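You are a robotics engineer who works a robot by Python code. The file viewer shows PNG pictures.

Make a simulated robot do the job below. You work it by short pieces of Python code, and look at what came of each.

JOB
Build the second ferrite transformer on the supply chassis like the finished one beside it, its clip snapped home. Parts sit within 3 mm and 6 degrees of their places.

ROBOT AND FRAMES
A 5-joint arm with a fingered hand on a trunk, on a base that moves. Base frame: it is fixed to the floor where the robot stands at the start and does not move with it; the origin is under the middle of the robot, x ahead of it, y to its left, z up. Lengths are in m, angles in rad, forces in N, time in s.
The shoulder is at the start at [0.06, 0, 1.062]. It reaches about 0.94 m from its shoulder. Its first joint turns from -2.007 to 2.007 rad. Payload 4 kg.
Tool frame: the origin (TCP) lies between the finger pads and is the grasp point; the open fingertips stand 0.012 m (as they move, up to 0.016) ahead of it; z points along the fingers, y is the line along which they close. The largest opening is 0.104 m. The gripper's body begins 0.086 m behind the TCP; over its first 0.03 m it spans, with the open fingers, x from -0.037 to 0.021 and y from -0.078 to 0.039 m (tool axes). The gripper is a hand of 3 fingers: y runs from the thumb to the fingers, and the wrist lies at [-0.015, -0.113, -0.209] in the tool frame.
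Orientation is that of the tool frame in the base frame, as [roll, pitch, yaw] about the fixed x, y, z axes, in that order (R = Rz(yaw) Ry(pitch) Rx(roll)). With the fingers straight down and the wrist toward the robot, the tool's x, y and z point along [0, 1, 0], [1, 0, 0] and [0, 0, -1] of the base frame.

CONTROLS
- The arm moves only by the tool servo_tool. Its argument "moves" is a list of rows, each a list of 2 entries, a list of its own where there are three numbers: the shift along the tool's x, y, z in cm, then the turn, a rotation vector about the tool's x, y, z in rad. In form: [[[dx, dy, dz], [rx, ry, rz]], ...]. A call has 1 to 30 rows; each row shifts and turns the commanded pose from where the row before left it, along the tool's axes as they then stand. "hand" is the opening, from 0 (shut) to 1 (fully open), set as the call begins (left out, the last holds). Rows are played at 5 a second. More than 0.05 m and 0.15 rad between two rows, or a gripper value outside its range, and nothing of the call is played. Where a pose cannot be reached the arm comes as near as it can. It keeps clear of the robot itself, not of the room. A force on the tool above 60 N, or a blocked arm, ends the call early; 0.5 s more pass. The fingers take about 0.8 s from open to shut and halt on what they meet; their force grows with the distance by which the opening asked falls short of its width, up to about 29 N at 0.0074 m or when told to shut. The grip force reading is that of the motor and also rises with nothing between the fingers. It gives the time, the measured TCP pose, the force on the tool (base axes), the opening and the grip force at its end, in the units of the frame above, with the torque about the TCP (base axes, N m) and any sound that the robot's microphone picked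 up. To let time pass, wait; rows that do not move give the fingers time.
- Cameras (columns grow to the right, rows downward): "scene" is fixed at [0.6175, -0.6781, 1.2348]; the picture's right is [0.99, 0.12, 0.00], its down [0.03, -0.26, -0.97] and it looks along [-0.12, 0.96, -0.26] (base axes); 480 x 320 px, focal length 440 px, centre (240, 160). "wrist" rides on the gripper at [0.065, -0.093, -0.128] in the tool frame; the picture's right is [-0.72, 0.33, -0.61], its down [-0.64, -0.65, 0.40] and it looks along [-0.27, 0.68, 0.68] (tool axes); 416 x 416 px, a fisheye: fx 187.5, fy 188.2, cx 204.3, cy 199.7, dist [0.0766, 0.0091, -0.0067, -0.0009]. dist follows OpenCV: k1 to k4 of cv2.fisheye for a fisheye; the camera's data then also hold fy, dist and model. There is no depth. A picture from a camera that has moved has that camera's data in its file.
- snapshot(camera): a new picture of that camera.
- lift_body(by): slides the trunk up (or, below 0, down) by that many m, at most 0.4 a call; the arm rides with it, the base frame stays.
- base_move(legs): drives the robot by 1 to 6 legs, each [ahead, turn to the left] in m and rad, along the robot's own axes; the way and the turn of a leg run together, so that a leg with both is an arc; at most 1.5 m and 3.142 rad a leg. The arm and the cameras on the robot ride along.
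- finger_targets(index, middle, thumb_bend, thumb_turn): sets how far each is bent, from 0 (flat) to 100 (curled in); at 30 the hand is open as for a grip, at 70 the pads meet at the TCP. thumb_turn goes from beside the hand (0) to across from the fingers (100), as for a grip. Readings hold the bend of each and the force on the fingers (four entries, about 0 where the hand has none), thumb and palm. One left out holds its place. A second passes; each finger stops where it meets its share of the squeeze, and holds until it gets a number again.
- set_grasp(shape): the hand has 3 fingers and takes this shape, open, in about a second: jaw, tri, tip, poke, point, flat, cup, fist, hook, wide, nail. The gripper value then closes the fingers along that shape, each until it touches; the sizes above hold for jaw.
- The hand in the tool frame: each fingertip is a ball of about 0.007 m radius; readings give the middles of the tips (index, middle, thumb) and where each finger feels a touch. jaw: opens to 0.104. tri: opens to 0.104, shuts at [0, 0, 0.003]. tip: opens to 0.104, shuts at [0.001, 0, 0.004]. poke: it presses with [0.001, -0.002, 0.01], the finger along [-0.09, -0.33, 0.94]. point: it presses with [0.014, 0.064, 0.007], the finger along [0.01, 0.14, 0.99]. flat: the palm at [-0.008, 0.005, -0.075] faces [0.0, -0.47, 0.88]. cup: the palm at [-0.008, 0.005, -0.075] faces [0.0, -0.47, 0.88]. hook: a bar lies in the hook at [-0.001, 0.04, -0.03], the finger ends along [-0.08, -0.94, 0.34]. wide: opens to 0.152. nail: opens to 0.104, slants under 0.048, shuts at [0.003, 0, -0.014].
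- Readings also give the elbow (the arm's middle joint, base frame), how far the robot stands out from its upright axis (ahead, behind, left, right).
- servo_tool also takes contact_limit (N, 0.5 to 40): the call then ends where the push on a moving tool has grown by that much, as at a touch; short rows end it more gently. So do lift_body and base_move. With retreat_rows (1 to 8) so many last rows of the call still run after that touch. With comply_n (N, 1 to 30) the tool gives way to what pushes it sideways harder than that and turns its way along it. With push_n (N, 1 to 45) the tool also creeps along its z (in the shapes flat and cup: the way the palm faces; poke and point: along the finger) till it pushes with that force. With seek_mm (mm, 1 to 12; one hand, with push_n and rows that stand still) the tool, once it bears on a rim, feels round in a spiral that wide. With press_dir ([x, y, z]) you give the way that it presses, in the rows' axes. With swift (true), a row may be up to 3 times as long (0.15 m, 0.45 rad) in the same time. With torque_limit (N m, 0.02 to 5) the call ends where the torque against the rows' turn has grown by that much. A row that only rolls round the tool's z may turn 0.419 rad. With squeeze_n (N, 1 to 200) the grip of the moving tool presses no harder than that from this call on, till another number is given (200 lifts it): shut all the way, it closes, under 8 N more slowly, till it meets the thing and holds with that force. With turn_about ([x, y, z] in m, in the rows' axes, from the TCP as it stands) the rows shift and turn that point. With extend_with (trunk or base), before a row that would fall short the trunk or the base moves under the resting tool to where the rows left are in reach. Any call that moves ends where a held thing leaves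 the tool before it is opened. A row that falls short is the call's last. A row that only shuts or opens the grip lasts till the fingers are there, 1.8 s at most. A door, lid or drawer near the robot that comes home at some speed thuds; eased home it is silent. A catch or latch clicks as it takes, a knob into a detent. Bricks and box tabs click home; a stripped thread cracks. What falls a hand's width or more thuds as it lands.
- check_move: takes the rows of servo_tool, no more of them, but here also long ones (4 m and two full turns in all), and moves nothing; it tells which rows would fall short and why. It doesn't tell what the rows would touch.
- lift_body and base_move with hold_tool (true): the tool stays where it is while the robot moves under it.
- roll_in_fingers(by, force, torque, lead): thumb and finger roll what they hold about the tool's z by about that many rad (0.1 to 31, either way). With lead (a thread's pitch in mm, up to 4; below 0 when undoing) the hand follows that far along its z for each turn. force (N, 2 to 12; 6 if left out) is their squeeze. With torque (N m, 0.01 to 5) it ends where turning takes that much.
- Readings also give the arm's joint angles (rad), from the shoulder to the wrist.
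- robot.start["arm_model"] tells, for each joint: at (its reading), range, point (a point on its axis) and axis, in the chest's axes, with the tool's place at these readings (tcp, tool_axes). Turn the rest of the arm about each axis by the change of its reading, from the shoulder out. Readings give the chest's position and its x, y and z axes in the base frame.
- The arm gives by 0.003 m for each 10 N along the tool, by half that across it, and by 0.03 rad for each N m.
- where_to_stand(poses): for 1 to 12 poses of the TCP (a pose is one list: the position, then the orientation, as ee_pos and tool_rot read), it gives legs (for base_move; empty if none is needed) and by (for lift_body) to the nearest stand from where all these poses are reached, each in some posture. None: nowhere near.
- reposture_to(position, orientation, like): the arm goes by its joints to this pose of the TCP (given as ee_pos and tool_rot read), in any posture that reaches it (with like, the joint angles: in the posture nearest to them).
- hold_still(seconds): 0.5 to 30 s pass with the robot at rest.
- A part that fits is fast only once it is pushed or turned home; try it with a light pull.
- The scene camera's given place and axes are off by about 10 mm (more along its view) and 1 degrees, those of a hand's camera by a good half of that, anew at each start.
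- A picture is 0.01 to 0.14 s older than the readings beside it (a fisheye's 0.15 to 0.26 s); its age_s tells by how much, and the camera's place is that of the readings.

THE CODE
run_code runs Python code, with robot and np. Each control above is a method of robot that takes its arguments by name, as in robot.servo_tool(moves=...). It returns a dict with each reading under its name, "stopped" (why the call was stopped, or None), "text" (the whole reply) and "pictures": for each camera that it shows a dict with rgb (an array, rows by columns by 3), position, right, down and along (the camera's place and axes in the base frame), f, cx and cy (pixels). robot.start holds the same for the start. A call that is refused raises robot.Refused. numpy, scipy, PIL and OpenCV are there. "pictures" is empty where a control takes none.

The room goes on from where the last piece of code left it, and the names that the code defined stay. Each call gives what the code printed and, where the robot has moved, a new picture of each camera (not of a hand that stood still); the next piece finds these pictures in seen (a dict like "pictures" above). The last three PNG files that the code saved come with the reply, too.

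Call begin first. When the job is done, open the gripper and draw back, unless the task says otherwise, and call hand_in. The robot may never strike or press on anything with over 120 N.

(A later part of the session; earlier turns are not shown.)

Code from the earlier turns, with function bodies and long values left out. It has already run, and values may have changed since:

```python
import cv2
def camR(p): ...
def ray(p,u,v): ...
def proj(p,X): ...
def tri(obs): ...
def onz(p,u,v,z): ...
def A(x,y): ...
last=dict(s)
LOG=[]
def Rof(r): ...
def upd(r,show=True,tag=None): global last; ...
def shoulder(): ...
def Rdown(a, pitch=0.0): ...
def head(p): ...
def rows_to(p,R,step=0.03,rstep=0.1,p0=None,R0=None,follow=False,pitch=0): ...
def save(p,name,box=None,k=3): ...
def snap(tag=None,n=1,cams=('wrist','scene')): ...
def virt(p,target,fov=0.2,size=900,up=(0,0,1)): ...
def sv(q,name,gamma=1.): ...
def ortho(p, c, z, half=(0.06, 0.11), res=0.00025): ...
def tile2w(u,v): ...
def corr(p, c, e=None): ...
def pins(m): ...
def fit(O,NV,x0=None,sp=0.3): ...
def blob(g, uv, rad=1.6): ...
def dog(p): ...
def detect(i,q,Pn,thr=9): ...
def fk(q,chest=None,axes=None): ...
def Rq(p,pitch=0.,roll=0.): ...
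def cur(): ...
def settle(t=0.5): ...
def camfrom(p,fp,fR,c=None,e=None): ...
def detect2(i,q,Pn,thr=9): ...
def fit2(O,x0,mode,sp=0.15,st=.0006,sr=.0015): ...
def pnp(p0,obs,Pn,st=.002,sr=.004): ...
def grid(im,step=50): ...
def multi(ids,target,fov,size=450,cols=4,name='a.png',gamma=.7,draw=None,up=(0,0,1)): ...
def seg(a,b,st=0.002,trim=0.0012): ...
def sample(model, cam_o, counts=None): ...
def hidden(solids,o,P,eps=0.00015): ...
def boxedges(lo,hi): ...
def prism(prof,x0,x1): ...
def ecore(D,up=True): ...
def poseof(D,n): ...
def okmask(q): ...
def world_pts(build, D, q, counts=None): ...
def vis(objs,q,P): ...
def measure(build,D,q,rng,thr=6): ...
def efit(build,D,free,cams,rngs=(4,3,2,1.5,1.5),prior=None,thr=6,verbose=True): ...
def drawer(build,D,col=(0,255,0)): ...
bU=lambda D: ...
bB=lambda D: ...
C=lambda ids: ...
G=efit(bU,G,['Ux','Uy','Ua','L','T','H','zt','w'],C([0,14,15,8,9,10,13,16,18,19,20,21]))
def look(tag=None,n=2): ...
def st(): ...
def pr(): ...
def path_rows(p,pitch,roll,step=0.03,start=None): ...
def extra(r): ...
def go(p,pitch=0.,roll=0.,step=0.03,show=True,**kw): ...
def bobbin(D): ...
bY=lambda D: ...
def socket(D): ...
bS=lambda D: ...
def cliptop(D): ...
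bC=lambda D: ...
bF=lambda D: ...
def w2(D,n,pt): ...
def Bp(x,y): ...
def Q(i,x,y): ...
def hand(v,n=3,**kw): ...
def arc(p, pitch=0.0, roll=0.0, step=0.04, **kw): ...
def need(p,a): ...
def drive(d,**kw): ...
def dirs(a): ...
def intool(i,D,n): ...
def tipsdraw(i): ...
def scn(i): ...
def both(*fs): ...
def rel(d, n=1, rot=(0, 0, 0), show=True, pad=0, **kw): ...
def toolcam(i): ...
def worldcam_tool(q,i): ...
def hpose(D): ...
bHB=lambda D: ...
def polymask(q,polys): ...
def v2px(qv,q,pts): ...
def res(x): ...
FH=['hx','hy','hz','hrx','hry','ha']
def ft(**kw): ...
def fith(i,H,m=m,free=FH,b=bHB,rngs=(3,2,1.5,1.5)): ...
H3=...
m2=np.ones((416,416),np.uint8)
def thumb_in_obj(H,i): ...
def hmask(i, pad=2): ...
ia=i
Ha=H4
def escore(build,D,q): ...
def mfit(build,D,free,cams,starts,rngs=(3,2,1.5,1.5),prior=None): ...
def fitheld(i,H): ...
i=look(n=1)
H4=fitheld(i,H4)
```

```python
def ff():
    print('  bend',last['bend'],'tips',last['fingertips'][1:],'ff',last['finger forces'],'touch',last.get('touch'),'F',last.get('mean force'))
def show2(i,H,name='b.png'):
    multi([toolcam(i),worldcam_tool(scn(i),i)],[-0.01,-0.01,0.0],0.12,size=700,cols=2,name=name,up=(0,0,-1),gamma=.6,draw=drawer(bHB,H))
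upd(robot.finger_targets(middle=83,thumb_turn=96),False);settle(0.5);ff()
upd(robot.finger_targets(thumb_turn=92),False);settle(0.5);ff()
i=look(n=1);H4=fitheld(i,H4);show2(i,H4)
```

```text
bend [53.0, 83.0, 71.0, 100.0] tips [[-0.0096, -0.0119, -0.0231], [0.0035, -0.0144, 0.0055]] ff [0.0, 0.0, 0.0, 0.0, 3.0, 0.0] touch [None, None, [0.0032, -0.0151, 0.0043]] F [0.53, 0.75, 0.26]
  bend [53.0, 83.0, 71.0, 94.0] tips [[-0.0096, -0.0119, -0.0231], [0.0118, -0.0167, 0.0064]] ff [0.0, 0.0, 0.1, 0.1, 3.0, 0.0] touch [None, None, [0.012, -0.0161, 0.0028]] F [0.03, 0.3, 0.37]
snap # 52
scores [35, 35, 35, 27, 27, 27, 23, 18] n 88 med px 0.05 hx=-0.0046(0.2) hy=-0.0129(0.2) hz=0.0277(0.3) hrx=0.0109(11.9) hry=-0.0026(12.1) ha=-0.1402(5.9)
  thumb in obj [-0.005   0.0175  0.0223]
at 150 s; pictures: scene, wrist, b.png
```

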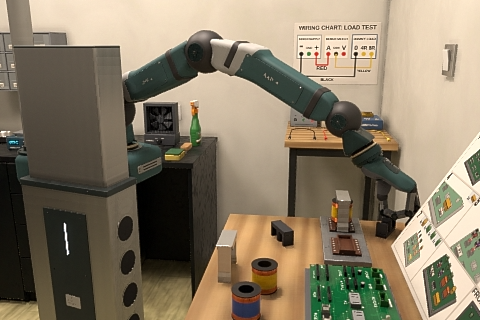

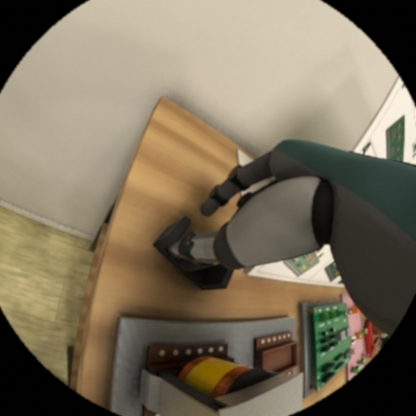

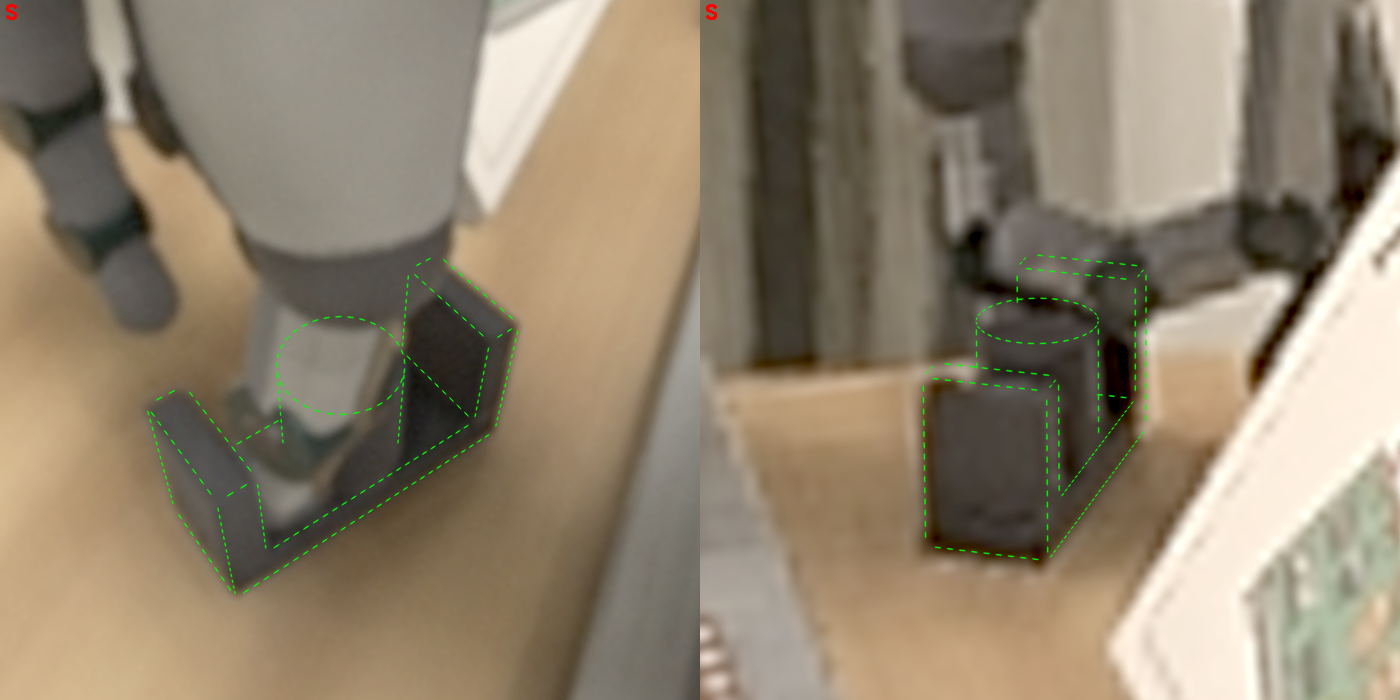

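```python
for b in (80,79,78,77,76.5):
    upd(robot.finger_targets(middle=b),False);settle(0.5);ff()
    if last['finger forces'][1]>3: break
i=look(n=1);H4=fitheld(i,H4);show2(i,H4)
```

```text
bend [53.0, 80.0, 70.0, 94.0] tips [[-0.0094, -0.0105, -0.0155], [0.0136, -0.0168, 0.005]] ff [0.0, 0.0, 0.1, 0.0, 3.0, 0.0] touch [None, None, [0.0131, -0.0164, 0.002]] F [-0.11, -0.03, 0.46]
  bend [53.0, 79.0, 70.0, 94.0] tips [[-0.0089, -0.0075, -0.0141], [0.0135, -0.017, 0.0062]] ff [0.0, 0.0, 0.0, 0.1, 3.1, 0.0] touch [None, None, [0.012, -0.0161, 0.0016]] F [-0.23, -0.61, 0.12]
  bend [53.0, 78.0, 70.0, 94.0] tips [[-0.0103, -0.0071, -0.0118], [0.0123, -0.017, 0.0062]] ff [0.0, 0.0, 0.1, 0.0, 3.0, 0.1] touch [None, None, [0.0126, -0.0156, 0.0022]] F [-0.08, -0.06, 0.12]
  bend [53.0, 76.0, 70.0, 93.0] tips [[-0.0095, -0.0049, -0.0078], [0.0129, -0.016, 0.0065]] ff [0.0, 5.0, 0.1, 0.0, 1.3, 0.1] touch [None, [-0.0099, -0.0054, -0.0021], [0.0156, -0.0152, 0.0048]] F [-1.13, 0.54, 5.27]
snap # 53
scores [25, 25, 25, 25, 25, 17, 17, 17] n 75 med px 0.09 hx=-0.0045(0.2) hy=-0.0140(0.3) hz=0.0300(0.3) hrx=-0.0317(16.2) hry=0.0471(16.1) ha=-0.0423(9.5)
  thumb in obj [-0.0039  0.0166  0.0239]
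at 157 s; pictures: scene, wrist, b.png
```

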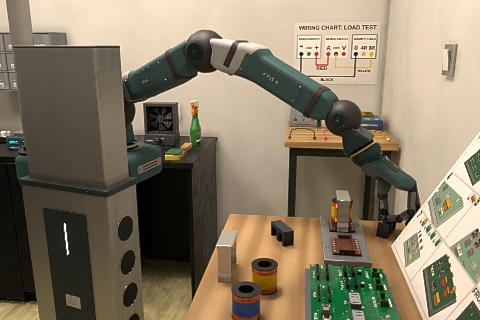

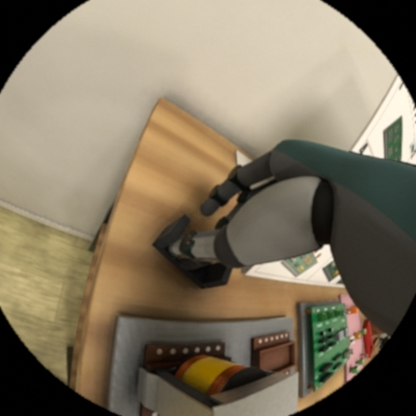

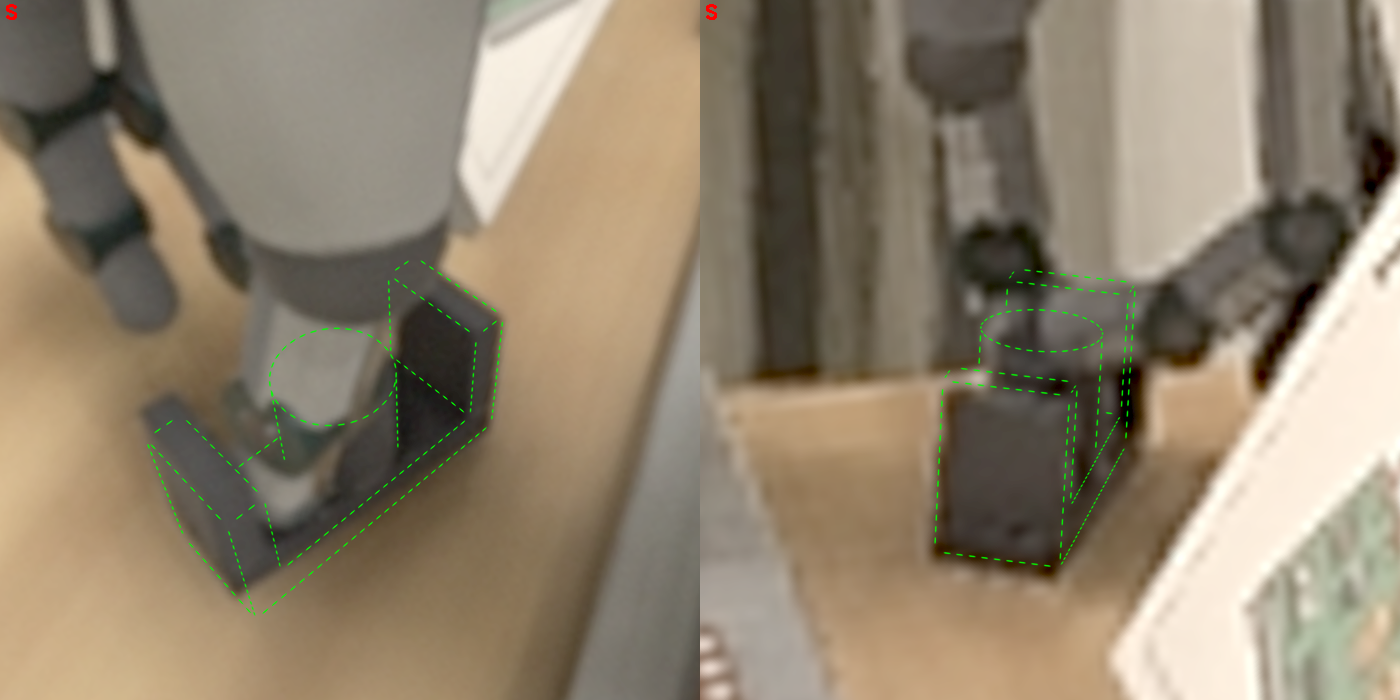

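```python
upd(robot.finger_targets(thumb_bend=58),False);settle(0.5);ff()
if last['finger forces'][4]<0.5:
    rel([0,0,-0.004],3,pad=1);ff()
    rel([0,0,-0.04],4,pad=1);ff()
i=look(n=2)
D=mfit(bB,dict(G,Bz=0.8485,Bx=0.819,By=0.217,Ba=-0.51),['Bx','By','Ba'],[dict(LOG[i]['cam'],mask=hmask(i)|0)],[dict(Bx=a,By=b) for a in(-.003,0,.003) for b in(-.003,0,.003)])
multi([i,scn(i)],[0.82,0.21,0.875],0.14,size=700,cols=2,name='a.png',draw=both(drawer(bB,D)));
```

```text
bend [53.0, 77.0, 56.0, 94.0] tips [[-0.0101, -0.0072, -0.0099], [0.0123, -0.0289, 0.0042]] ff [0.1, 3.1, 0.0, 0.0, 0.1, 0.1] touch [None, [-0.0095, -0.0063, -0.0025], None] F [-0.21, 0.89, 4.02]
fk [0.8323 0.2162 0.8821] ee [0.8321 0.2143 0.8805] yaw -21.65 z [0.0043 0.0016] F [0.0, 0.4, -0.8] open 0.0411 g 0.0 stop None
  bend [53.0, 77.0, 57.0, 95.0] tips [[-0.0092, -0.005, -0.0093], [0.0107, -0.027, 0.0033]] ff [0.0, 0.1, 0.1, 0.0, 0.1, 0.0] touch None F None
fk [0.8312 0.2159 0.9209] ee [0.8318 0.2159 0.9222] yaw -21.71 z [0.0037 0.0018] F [-0.3, 0.4, -0.3] open 0.0402 g 0.1 stop None
  bend [53.0, 77.0, 58.0, 95.0] tips [[-0.0097, -0.0062, -0.0088], [0.0112, -0.026, 0.004]] ff [0.0, 0.1, 0.0, 0.0, 0.0, 0.0] touch None F None
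snap # 54
scores [38, 38, 38, 38, 38, 38, 38, 38, 26] n 104 med px 0.05 Bx=0.8173(0.1) By=0.2158(0.1) Ba=-0.5139(4.9)
at 161 s; pictures: scene, wrist, a.png
```

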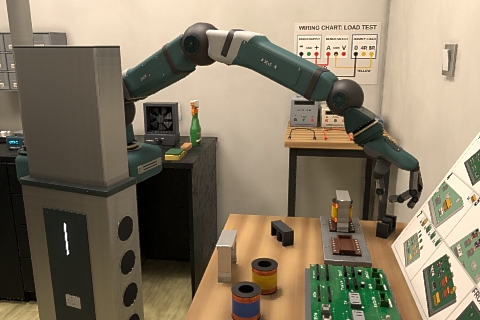

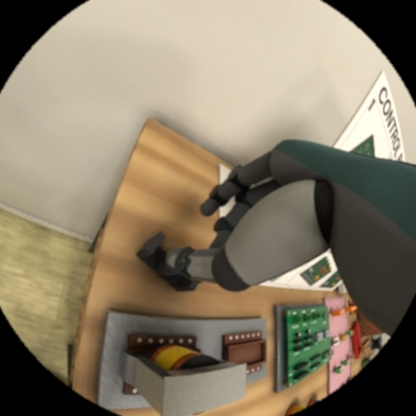

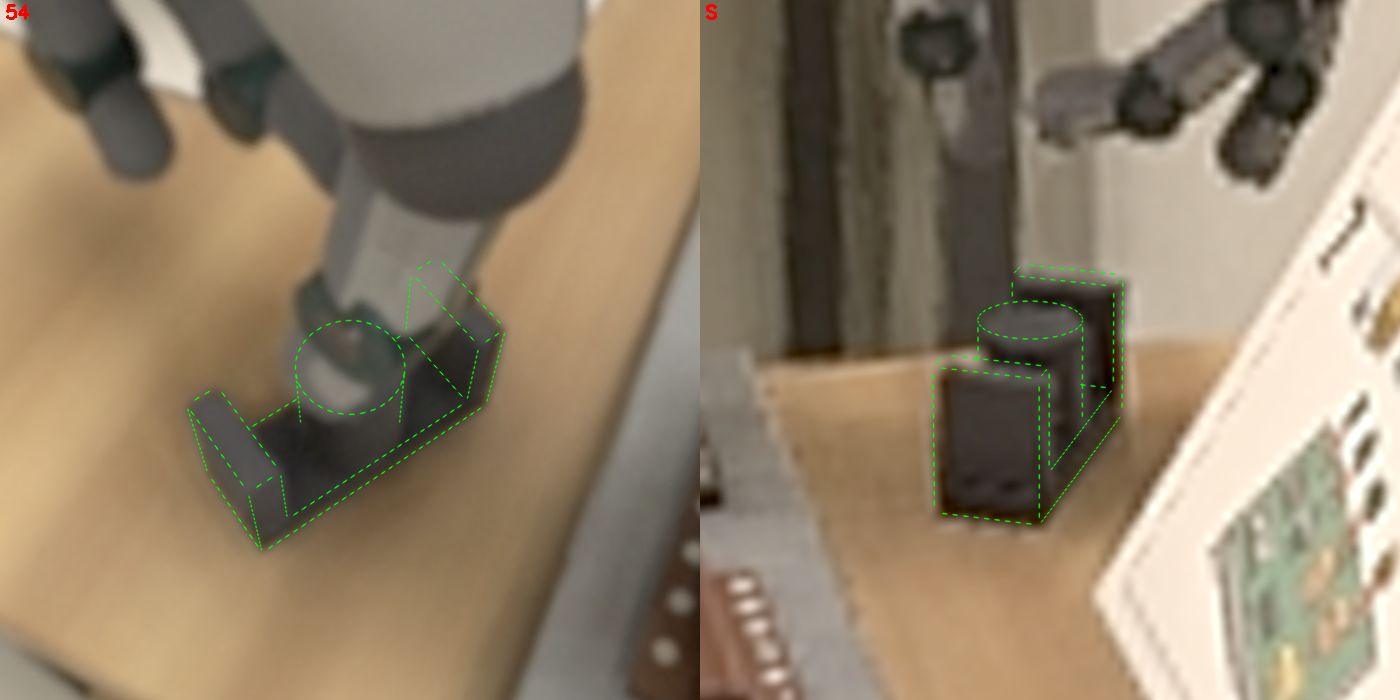

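```python
upd(robot.set_grasp(shape='jaw'),False) if False else None
go([0.80,0.225,0.96],step=0.02)
r=upd(robot.set_grasp(shape='jaw'),False);hand(0.42,4,squeeze_n=16)
Bc=np.array([D['Bx'],D['By'],0]);DB=D
go([Bc[0],Bc[1],0.935],step=0.015,contact_limit=4)
go([Bc[0],Bc[1],0.897],step=0.01,contact_limit=4)
i1=look()
D=efit(bB,DB,['Bx','By','Ba'],C([i1]));o,Ro=intool(i1,D,'B');print(o,Ro)
multi([i1,scn(i1)],[0.82,0.21,0.875],0.14,size=700,cols=2,name='a.png',draw=both(drawer(bB,D),tipsdraw(i1)));
```

```text
fk [0.8011 0.226  0.961 ] ee [0.8011 0.2257 0.9599] yaw -21.68 z [ 0.0045 -0.0005] F [-0.3, 0.4, 0.3] open 0.0402 g 0.1 stop None
  >> mean force: [-0.03, -0.11, -0.22]
open 0.0443 g 0.1 tips [[0.0064, 0.0291, 0.0045], [-0.0102, 0.0281, 0.0035], [-0.0001, -0.0302, 0.0031]] bend [53.0, 53.0, 52.0, 100.0] ff [0.0, 0.0, 0.0, 0.1, 0.1, 0.0] F [0.5, 0.5, 0.0]
fk [0.8168 0.2141 0.9346] ee [0.8171 0.2127 0.9334] yaw -21.90 z [-0.0008 -0.0009] F [0.2, -0.5, 0.4] open 0.0443 g 0.1 stop None
fk [0.8179 0.2162 0.897 ] ee [0.8189 0.2172 0.8959] yaw -21.82 z [ 0.0004 -0.0002] F [-0.1, 0.2, 0.1] open 0.0443 g 0.0 stop None
snap # 55
n 113 med px 0.10 Bx=0.8177(0.1) By=0.2153(0.1) Ba=-0.5254(4.2)
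[-0.0009  0.0001  0.0486] [[-0.144   0.9896 -0.    ]
 [ 0.9896  0.144   0.0006]
 [ 0.0005  0.0001 -1.    ]]
at 169 s; pictures: scene, wrist, a.png
```

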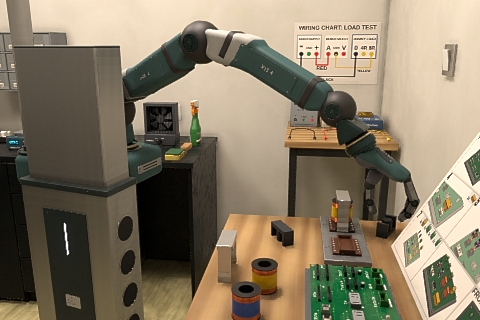

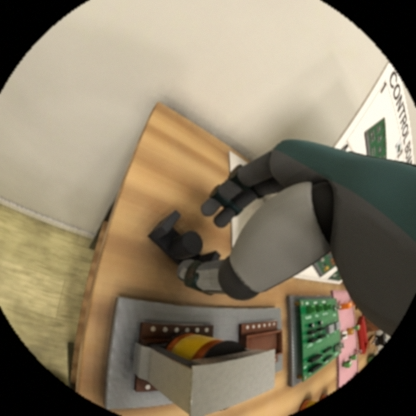

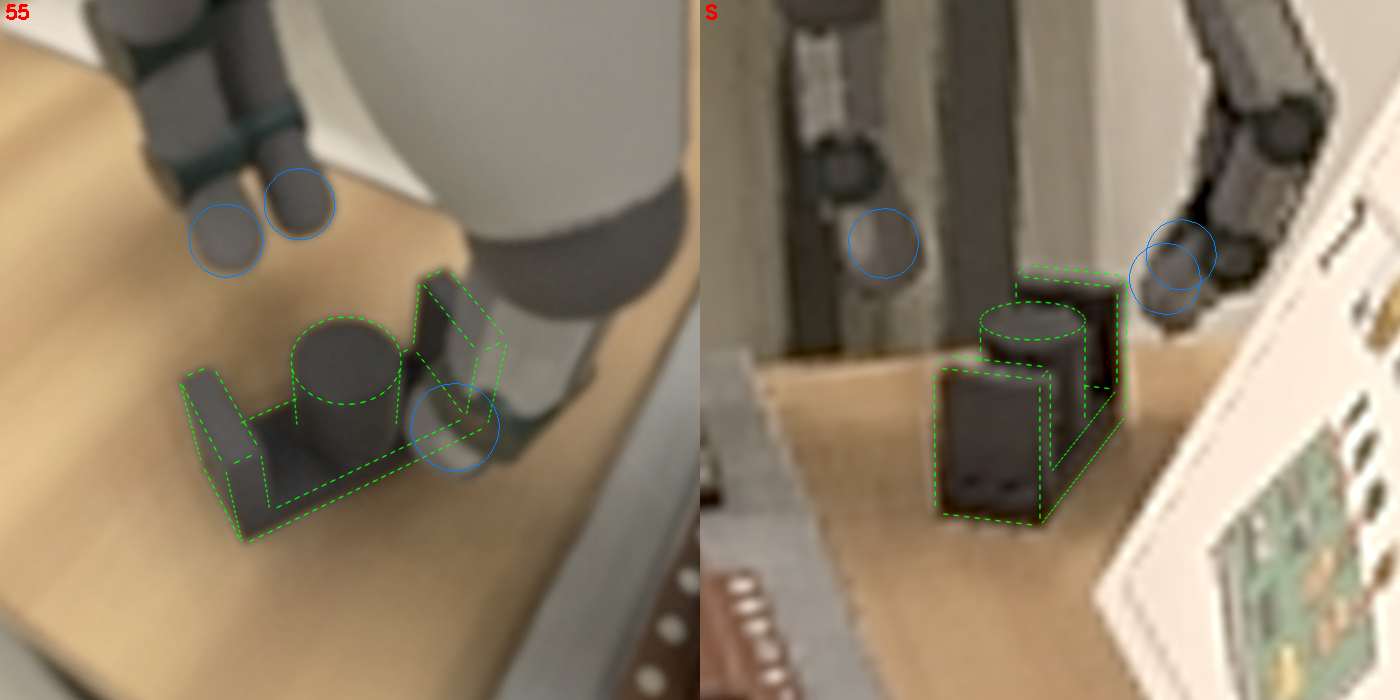

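```python
rel([-0.0007,0,0.0242],4,contact_limit=3)
i1=look();D=efit(bB,D,['Bx','By','Ba'],C([i1]));print(intool(i1,D,'B')[0])
hand(0.11,n=6,squeeze_n=14)
def ff():
    print('  open',last['opening'],'g',last['grasp_force'],'tips',last['fingertips'],'ff',last['finger forces'],'touch',last.get('touch'),'F',last.get('mean force'))
settle(1);ff()
i1=look();ff();D=efit(bB,D,['Bx','By','Ba'],C([i1]));print(intool(i1,D,'B'))
```

```text
fk [0.8177 0.2153 0.8728] ee [0.8187 0.2153 0.8742] yaw -21.79 z [ 0.001  -0.0017] F [0.3, 0.0, 0.1] open 0.0443 g 0.1 stop None
snap # 56
n 83 med px 0.18 Bx=0.8182(0.1) By=0.2158(0.1) Ba=-0.5329(7.0)
[0.0006 0.0002 0.0243]
  >> mean force: [0.2, 0.08, 0.12]
  >> touch: [[0.0054, 0.011, 0.0033], [-0.0079, 0.0077, 0.0029], [0.0001, -0.0097, 0.0025]]
open 0.0156 g 13.5 tips [[0.0067, 0.0155, 0.0047], [-0.0109, 0.0106, 0.0028], [-0.0002, -0.0155, 0.0018]] bend [64.0, 68.0, 63.0, 100.0] ff [8.1, 2.3, 0.0, 0.0, 10.9, 0.1] F [0.2, 0.3, -0.7]
  open 0.0155 g 13.2 tips [[0.0057, 0.0149, 0.0038], [-0.0109, 0.0106, 0.0028], [0.0009, -0.0164, 0.0027]] ff [8.3, 3.7, 0.0, 0.0, 10.8, 0.1] touch [[0.004, 0.0113, 0.0046], [-0.0074, 0.0073, 0.0031], [0.0006, -0.0109, 0.0034]] F [0.27, 0.01, 0.29]
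snap # 57
  open 0.0155 g 14.0 tips [[0.0077, 0.0143, 0.0037], [-0.0109, 0.0106, 0.0028], [0.0009, -0.0164, 0.0027]] ff [8.8, 3.4, 0.0, 0.0, 12.2, 0.0] touch [[0.0048, 0.0112, 0.0044], [-0.0074, 0.0066, 0.0027], [0.0, -0.0112, 0.0026]] F [0.38, -0.24, 0.02]
n 79 med px 0.11 Bx=0.8190(0.2) By=0.2152(0.1) Ba=-0.4978(9.0)
(array([0.0004, 0.0013, 0.0243]), array([[-0.1173,  0.9931, -0.0012],
       [ 0.9931,  0.1173,  0.0016],
       [ 0.0017, -0.0011, -1.    ]]))
at 175 s; pictures: scene, wrist
```

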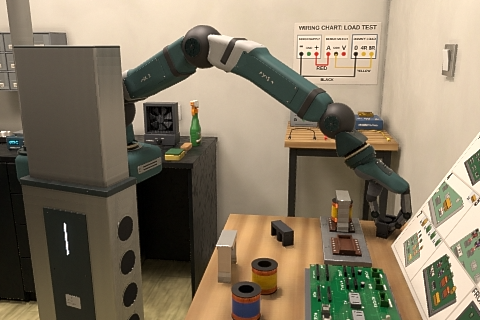

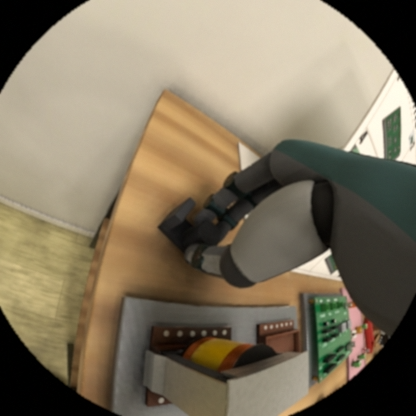

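```python
rel([0,0,-0.006],2)
for k in range(3): settle(1.5);ff()
i=look();ff()
q=toolcam(i)
H=dict(G,hx=0.0004,hy=0.0005,hz=0.0243,hrx=0,hry=0,ha=-0.13)
def hmask2(i,pad=2):
    q=toolcam(i);m=hmask(i,pad);m[:205]=1
    for t in LOG[i]['r']['fingertips'][:2]:
        t=np.array(t)
        for a,r_ in [(t,0.0075),(t+[0,0.008,-0.006],0.0085),(t+[0,0.015,-0.013],0.009),(t+[0,0.02,-0.025],0.009)]:
            uv=proj(q,a)[0];cv2.circle(m,tuple(np.round(uv).astype(int).tolist()),int(r_/np.linalg.norm(a-q['position'])*195+pad-1),0,-1)
    cv2.fillPoly(m,[np.array([[222,262],[232,212],[270,180],[416,150],[416,350],[330,255],[245,288]],np.int32)],0)
    return m
q['mask']=hmask2(i,1)
H=mfit(bHB,H,FH,[q],[dict(ha=a) for a in(-0.04,0,0.04)],prior=dict(hrx=.03,hry=.03))
show2(i,H)
```

```text
>> touch: [[0.0049, 0.0105, 0.0044], [-0.0076, 0.0074, 0.003], [0.0011, -0.0094, 0.0033]]
fk [0.8177 0.2154 0.8786] ee [0.8182 0.2146 0.8784] yaw -21.79 z [ 0.0009 -0.0016] F [0.3, 0.5, -1.0] open 0.0153 g 14.2 stop None
  open 0.0153 g 14.7 tips [[0.0077, 0.0143, 0.0037], [-0.0109, 0.0106, 0.0028], [0.0009, -0.0164, 0.0027]] ff [8.8, 3.4, 0.0, 0.1, 12.0, 0.1] touch [[0.0048, 0.0106, 0.0038], [-0.008, 0.0063, 0.003], [0.0002, -0.0104, 0.0037]] F [0.17, -0.1, -1.52]
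  open 0.0153 g 13.8 tips [[0.0077, 0.0143, 0.0037], [-0.0106, 0.0111, 0.0027], [0.0009, -0.0164, 0.0027]] ff [8.9, 4.8, 0.1, 0.0, 12.0, 0.0] touch [[0.005, 0.0108, 0.0043], [-0.0071, 0.0071, 0.0027], [-0.0005, -0.0114, 0.0025]] F [0.03, 0.1, -1.27]
  open 0.0153 g 14.0 tips [[0.0077, 0.0143, 0.0037], [-0.0106, 0.0111, 0.0027], [0.0009, -0.0164, 0.0027]] ff [8.9, 4.8, 0.0, 0.0, 12.2, 0.0] touch [[0.0051, 0.0106, 0.0042], [-0.0069, 0.0069, 0.0035], [0.0004, -0.0105, 0.003]] F [-0.11, 0.06, -1.24]
snap # 58
  open 0.0153 g 13.9 tips [[0.0077, 0.0143, 0.0037], [-0.0106, 0.0111, 0.0027], [0.0009, -0.0164, 0.0027]] ff [9.0, 4.7, 0.0, 0.0, 12.2, 0.1] touch [[0.0046, 0.0111, 0.0035], [-0.0073, 0.0071, 0.0034], [-0.0004, -0.0111, 0.0035]] F [-0.07, 0.11, -1.17]
scores [18, 18, 18] n 66 med px 0.07 hx=0.0003(0.3) hy=0.0015(1.0) hz=0.0252(1.5) hrx=-0.0022(9.1) hry=-0.0038(20.4) ha=-0.1135(11.8)
at 180 s; pictures: scene, wrist, b.png
```

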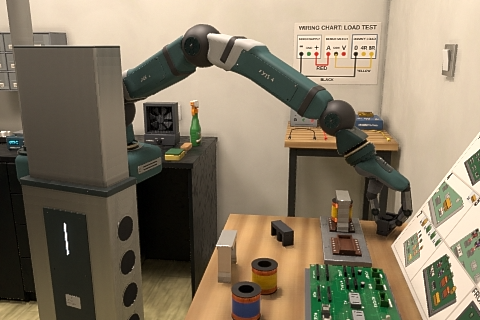

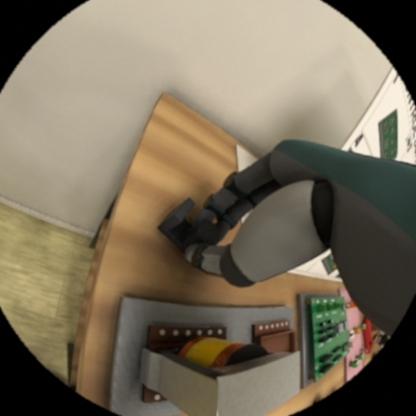

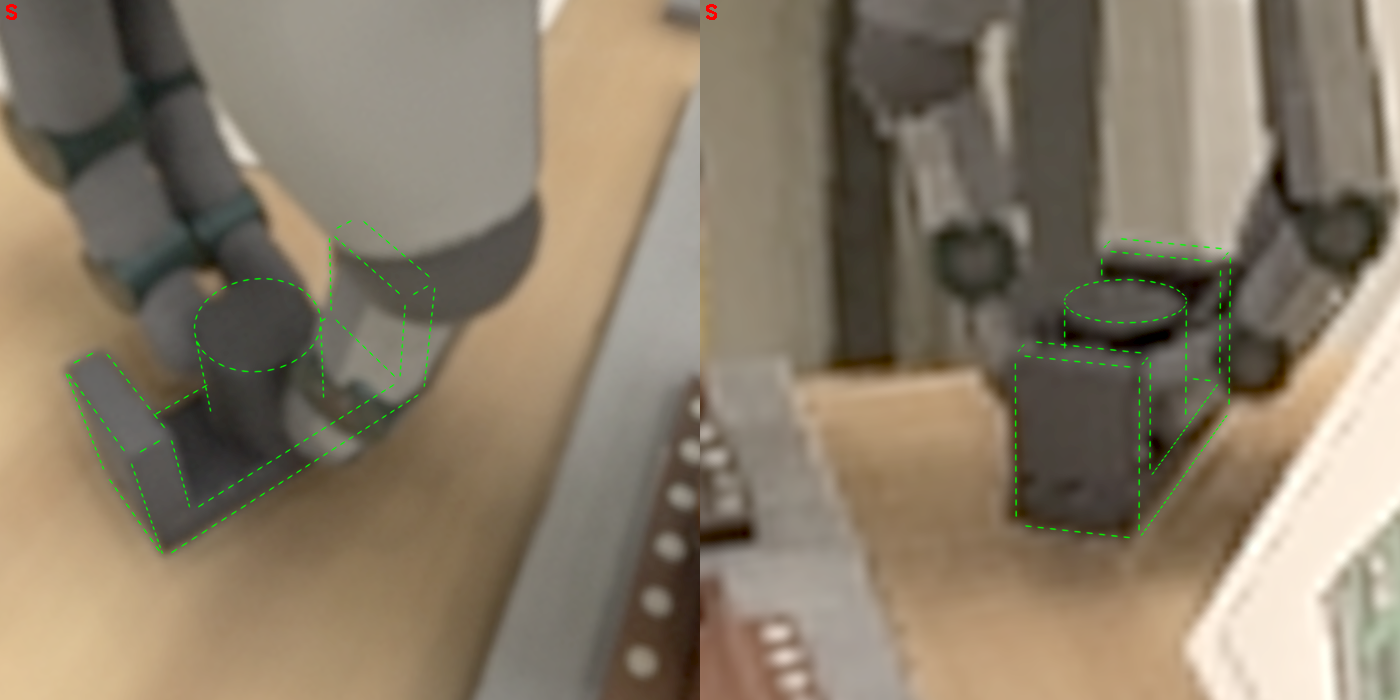

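```python
p,R=cur()
go([p[0],p[1]+0.003,0.975],step=0.015);ff()
go([0.64,0.24,0.975],step=0.025);ff()
i=look(n=3);ff()
q=toolcam(i);q['mask']=hmask2(i,1)
H=efit(bHB,dict(H,hz=0.0245,hy=0.001,hrx=0,hry=0),['hx','hy','ha','hrx','hry'],[q],prior=dict(hrx=.02,hry=.02))
show2(i,H)
```

```text
>> touch: [[0.0043, 0.0105, 0.0037], [-0.0066, 0.0072, 0.0026], [0.0013, -0.0105, 0.0034]]
fk [0.8165 0.2184 0.9759] ee [0.8167 0.2177 0.9754] yaw -21.71 z [ 0.0013 -0.0005] F [0.0, 0.7, -0.8] open 0.0154 g 13.6 stop None
  open 0.0154 g 13.6 tips [[0.0077, 0.0143, 0.0037], [-0.0095, 0.0097, 0.0021], [0.0018, -0.0163, 0.0036]] ff [8.4, 4.7, 0.1, 0.1, 12.2, 0.0] touch [[0.0043, 0.0105, 0.0037], [-0.0066, 0.0072, 0.0026], [0.0013, -0.0105, 0.0034]] F None
  >> touch: [[0.0055, 0.0113, 0.0038], [-0.0072, 0.0071, 0.0044], [0.0015, -0.0105, 0.0036]]
fk [0.6413 0.2414 0.9767] ee [0.6412 0.241  0.9762] yaw -26.21 z [0.0001 0.0013] F [0.0, -0.3, -0.7] open 0.0154 g 13.4 stop None
  open 0.0154 g 13.4 tips [[0.0065, 0.0139, 0.0037], [-0.0095, 0.0097, 0.0021], [0.0018, -0.0163, 0.0036]] ff [8.6, 5.2, 0.0, 0.0, 12.0, 0.1] touch [[0.0055, 0.0113, 0.0038], [-0.0072, 0.0071, 0.0044], [0.0015, -0.0105, 0.0036]] F None
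snap # 59
  open 0.0154 g 14.2 tips [[0.0065, 0.0139, 0.0037], [-0.0095, 0.0097, 0.0021], [0.0018, -0.0163, 0.0036]] ff [8.5, 5.1, 0.1, 0.0, 12.1, 0.1] touch [[0.0047, 0.0109, 0.0048], [-0.0071, 0.0073, 0.004], [0.0009, -0.0114, 0.0032]] F [-0.01, -0.06, -1.46]
n 86 med px 0.13 hx=0.0006(0.2) hy=0.0008(0.2) ha=-0.1542(8.7) hrx=-0.0022(8.7) hry=0.0049(15.7)
at 185 s; pictures: scene, wrist, b.png
```

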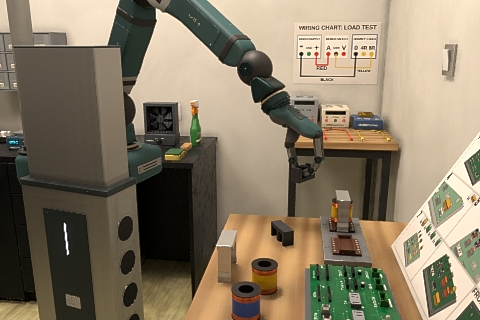

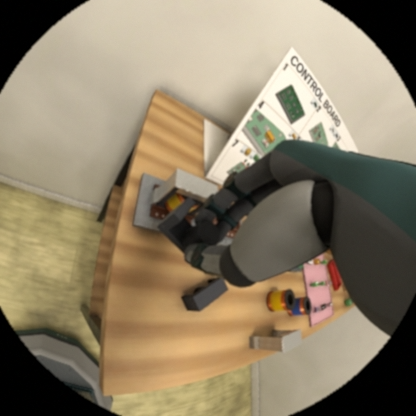

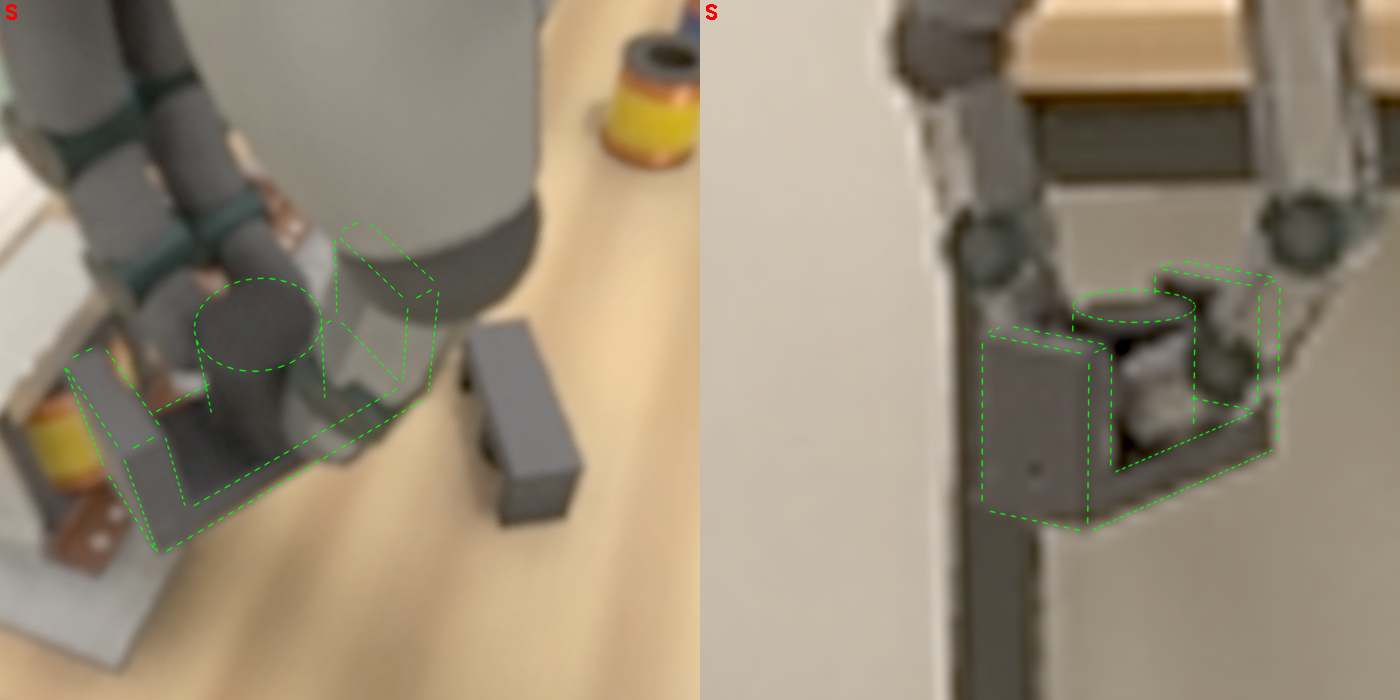

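```python
Sc_=np.array([G['Sx'],G['Sy'],0])
go([0.68,0.30,0.975],step=0.025)
d,rr=need(Sc_,G['Sa']+0.13);print(d,rr)
drive(d);ff()
print(np.degrees(head(Sc_)))
```

```text
>> touch: [[0.0054, 0.011, 0.0036], [-0.0077, 0.0073, 0.0036], [0.0009, -0.0112, 0.0037]]
fk [0.6794 0.2987 0.9743] ee [0.6789 0.2978 0.9737] yaw -19.30 z [-0.0032  0.0014] F [-0.4, 0.1, -1.2] open 0.0154 g 14.0 stop None
-0.48020435634310576 0.724721363905842
  >> touch: [[0.0049, 0.0107, 0.0051], [-0.0069, 0.007, 0.0045], [0.0011, -0.0111, 0.003]]
chest [-0.011, -0.0423, 1.0629] heading 74.74638880291481 [-0.0118, -0.0426, 1.305] None
fk [ 0.554  -0.1623  0.9744] ee [ 0.5545 -0.1625  0.9738] yaw -19.54 z [-0.0039  0.0024] F [-0.1, -0.6, -2.3] open 0.0154 g 14.3 stop None
  open 0.0154 g 14.3 tips [[0.0065, 0.0139, 0.0037], [-0.0095, 0.0097, 0.0021], [0.0018, -0.0163, 0.0036]] ff [8.5, 5.2, 0.1, 0.0, 12.2, 0.1] touch [[0.0049, 0.0107, 0.0051], [-0.0069, 0.007, 0.0045], [0.0011, -0.0111, 0.003]] F None
6.2139202739877915
at 189 s; pictures: scene, wrist
```

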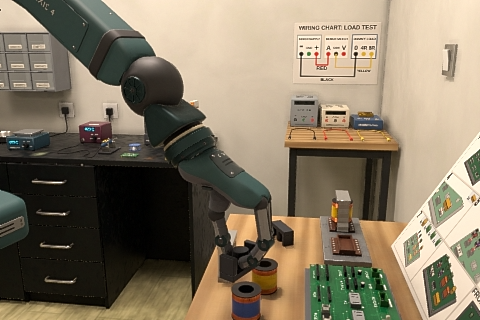

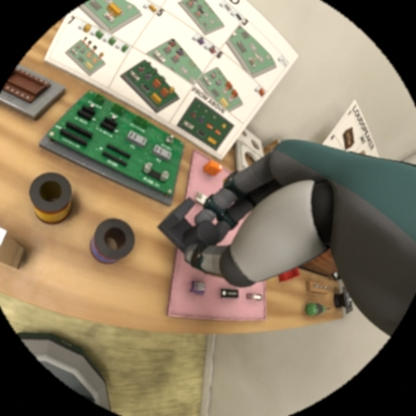

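```python
go([0.60,0.03,0.975],step=0.025)
go([0.595,0.05,0.93],step=0.015,contact_limit=3)
i=look(n=3);ff()
q=toolcam(i);q['mask']=hmask2(i,1)
H=mfit(bHB,dict(H,hz=0.0245,hy=0.001,hrx=0,hry=0,ha=-0.13),['hx','hy','ha','hrx','hry'],[q],[dict(ha=a) for a in(-0.03,0,0.03)],prior=dict(hrx=.02,hry=.02))
show2(i,H)
```

```text
>> touch: [[0.0056, 0.0111, 0.004], [-0.0067, 0.0067, 0.0045], [0.001, -0.0113, 0.0031]]
fk [0.6001 0.0311 0.9769] ee [0.6001 0.0311 0.9754] yaw -0.06 z [0.0015 0.0011] F [-0.5, -0.4, -0.5] open 0.0154 g 14.3 stop None
  >> touch: [[0.0034, 0.0105, 0.0045], [-0.0072, 0.0067, 0.0051], [0.0004, -0.0116, 0.0031]]
fk [0.5944 0.0486 0.9287] ee [0.5942 0.0492 0.9271] yaw 1.89 z [-0.0004 -0.0018] F [-0.2, -0.2, -0.9] open 0.0153 g 13.8 stop None
snap # 60
  open 0.0153 g 13.8 tips [[0.0054, 0.0139, 0.0031], [-0.0107, 0.0102, 0.0014], [-0.0004, -0.0153, 0.0033]] ff [10.0, 6.8, 0.1, 0.1, 12.2, 0.0] touch [[0.0039, 0.0112, 0.0038], [-0.0073, 0.0066, 0.005], [0.0, -0.0108, 0.0032]] F [0.39, -0.45, -1.19]
scores [39, 39, 39] n 75 med px 0.10 hx=-0.0002(0.1) hy=0.0006(0.1) ha=-0.1558(6.0) hrx=-0.0168(4.0) hry=0.0010(11.9)
at 194 s; pictures: scene, wrist, b.png
```

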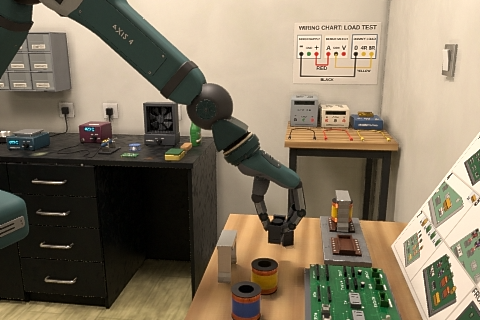

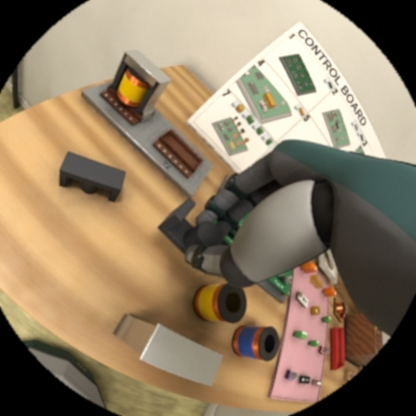

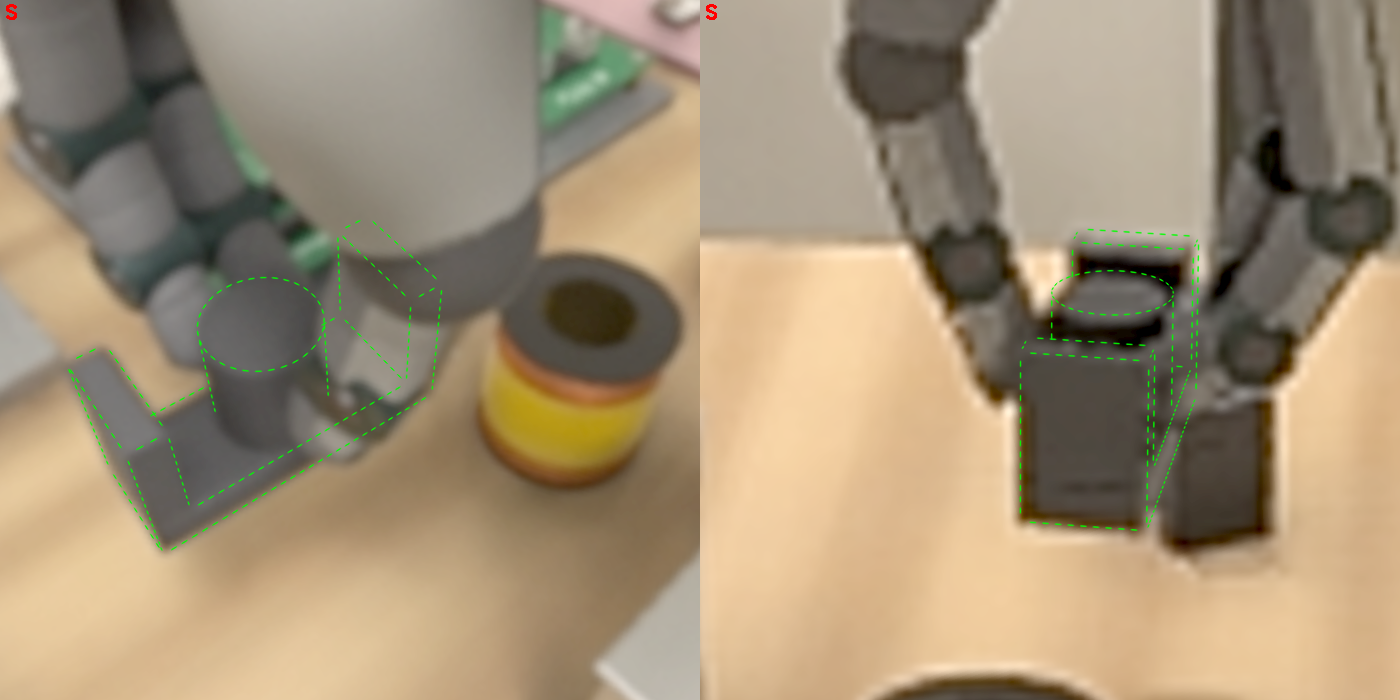

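```python
for j in (57,58,59,60):
    q=toolcam(j);q['mask']=hmask2(j,1)
    efit(bHB,dict(H,hrx=0,hry=0,H=0.0305),['hx','hy','ha'],[q],rngs=(1.5,1.5,1.5))
qs=worldcam_tool(scn(60),60)
def scmask(qs,i,pad=1.5):
    m=np.ones(qs['rgb'].shape[:2],np.uint8);T=np.array(LOG[i]['r']['fingertips'])
    for k,t in enumerate(T):
        sg=-1 if k==2 else 1
        for a in (t,t+[0,sg*0.006,-0.008],t+[0,sg*0.011,-0.014],t+[0,sg*0.015,-0.024]):
            uv=proj(qs,a)[0];cv2.circle(m,tuple(np.round(uv).astype(int).tolist()),int(0.007/np.linalg.norm(a-qs['position'])*440+pad),0,-1)
    return m
Hs=efit(bHB,dict(H,hrx=0,hry=0,H=0.0305),['hy','hz','ha'],[qs],rngs=(1.5,1,1))
qv=virt(qs,[0,0,0.01],0.07,900,(0,0,-1));im=(255*(qv['rgb']/255.)**.5).astype(np.uint8);im2=im.copy();drawer(bHB,Hs)(im2,qv);sv(np.hstack([im,im2]),'a.png')
```

```text
n 62 med px 0.08 hx=0.0003(0.1) hy=0.0012(0.2) ha=-0.1255(10.5)
n 62 med px 0.07 hx=0.0005(0.1) hy=0.0011(0.3) ha=-0.1143(10.1)
n 85 med px 0.14 hx=0.0006(0.1) hy=0.0008(0.1) ha=-0.1540(8.5)
n 74 med px 0.16 hx=0.0000(0.1) hy=0.0005(0.1) ha=-0.1516(6.1)
n 137 med px 0.17 hy=0.0005(0.1) hz=0.0250(0.1) ha=-0.1756(5.9)
at 194 s; pictures: a.png
```

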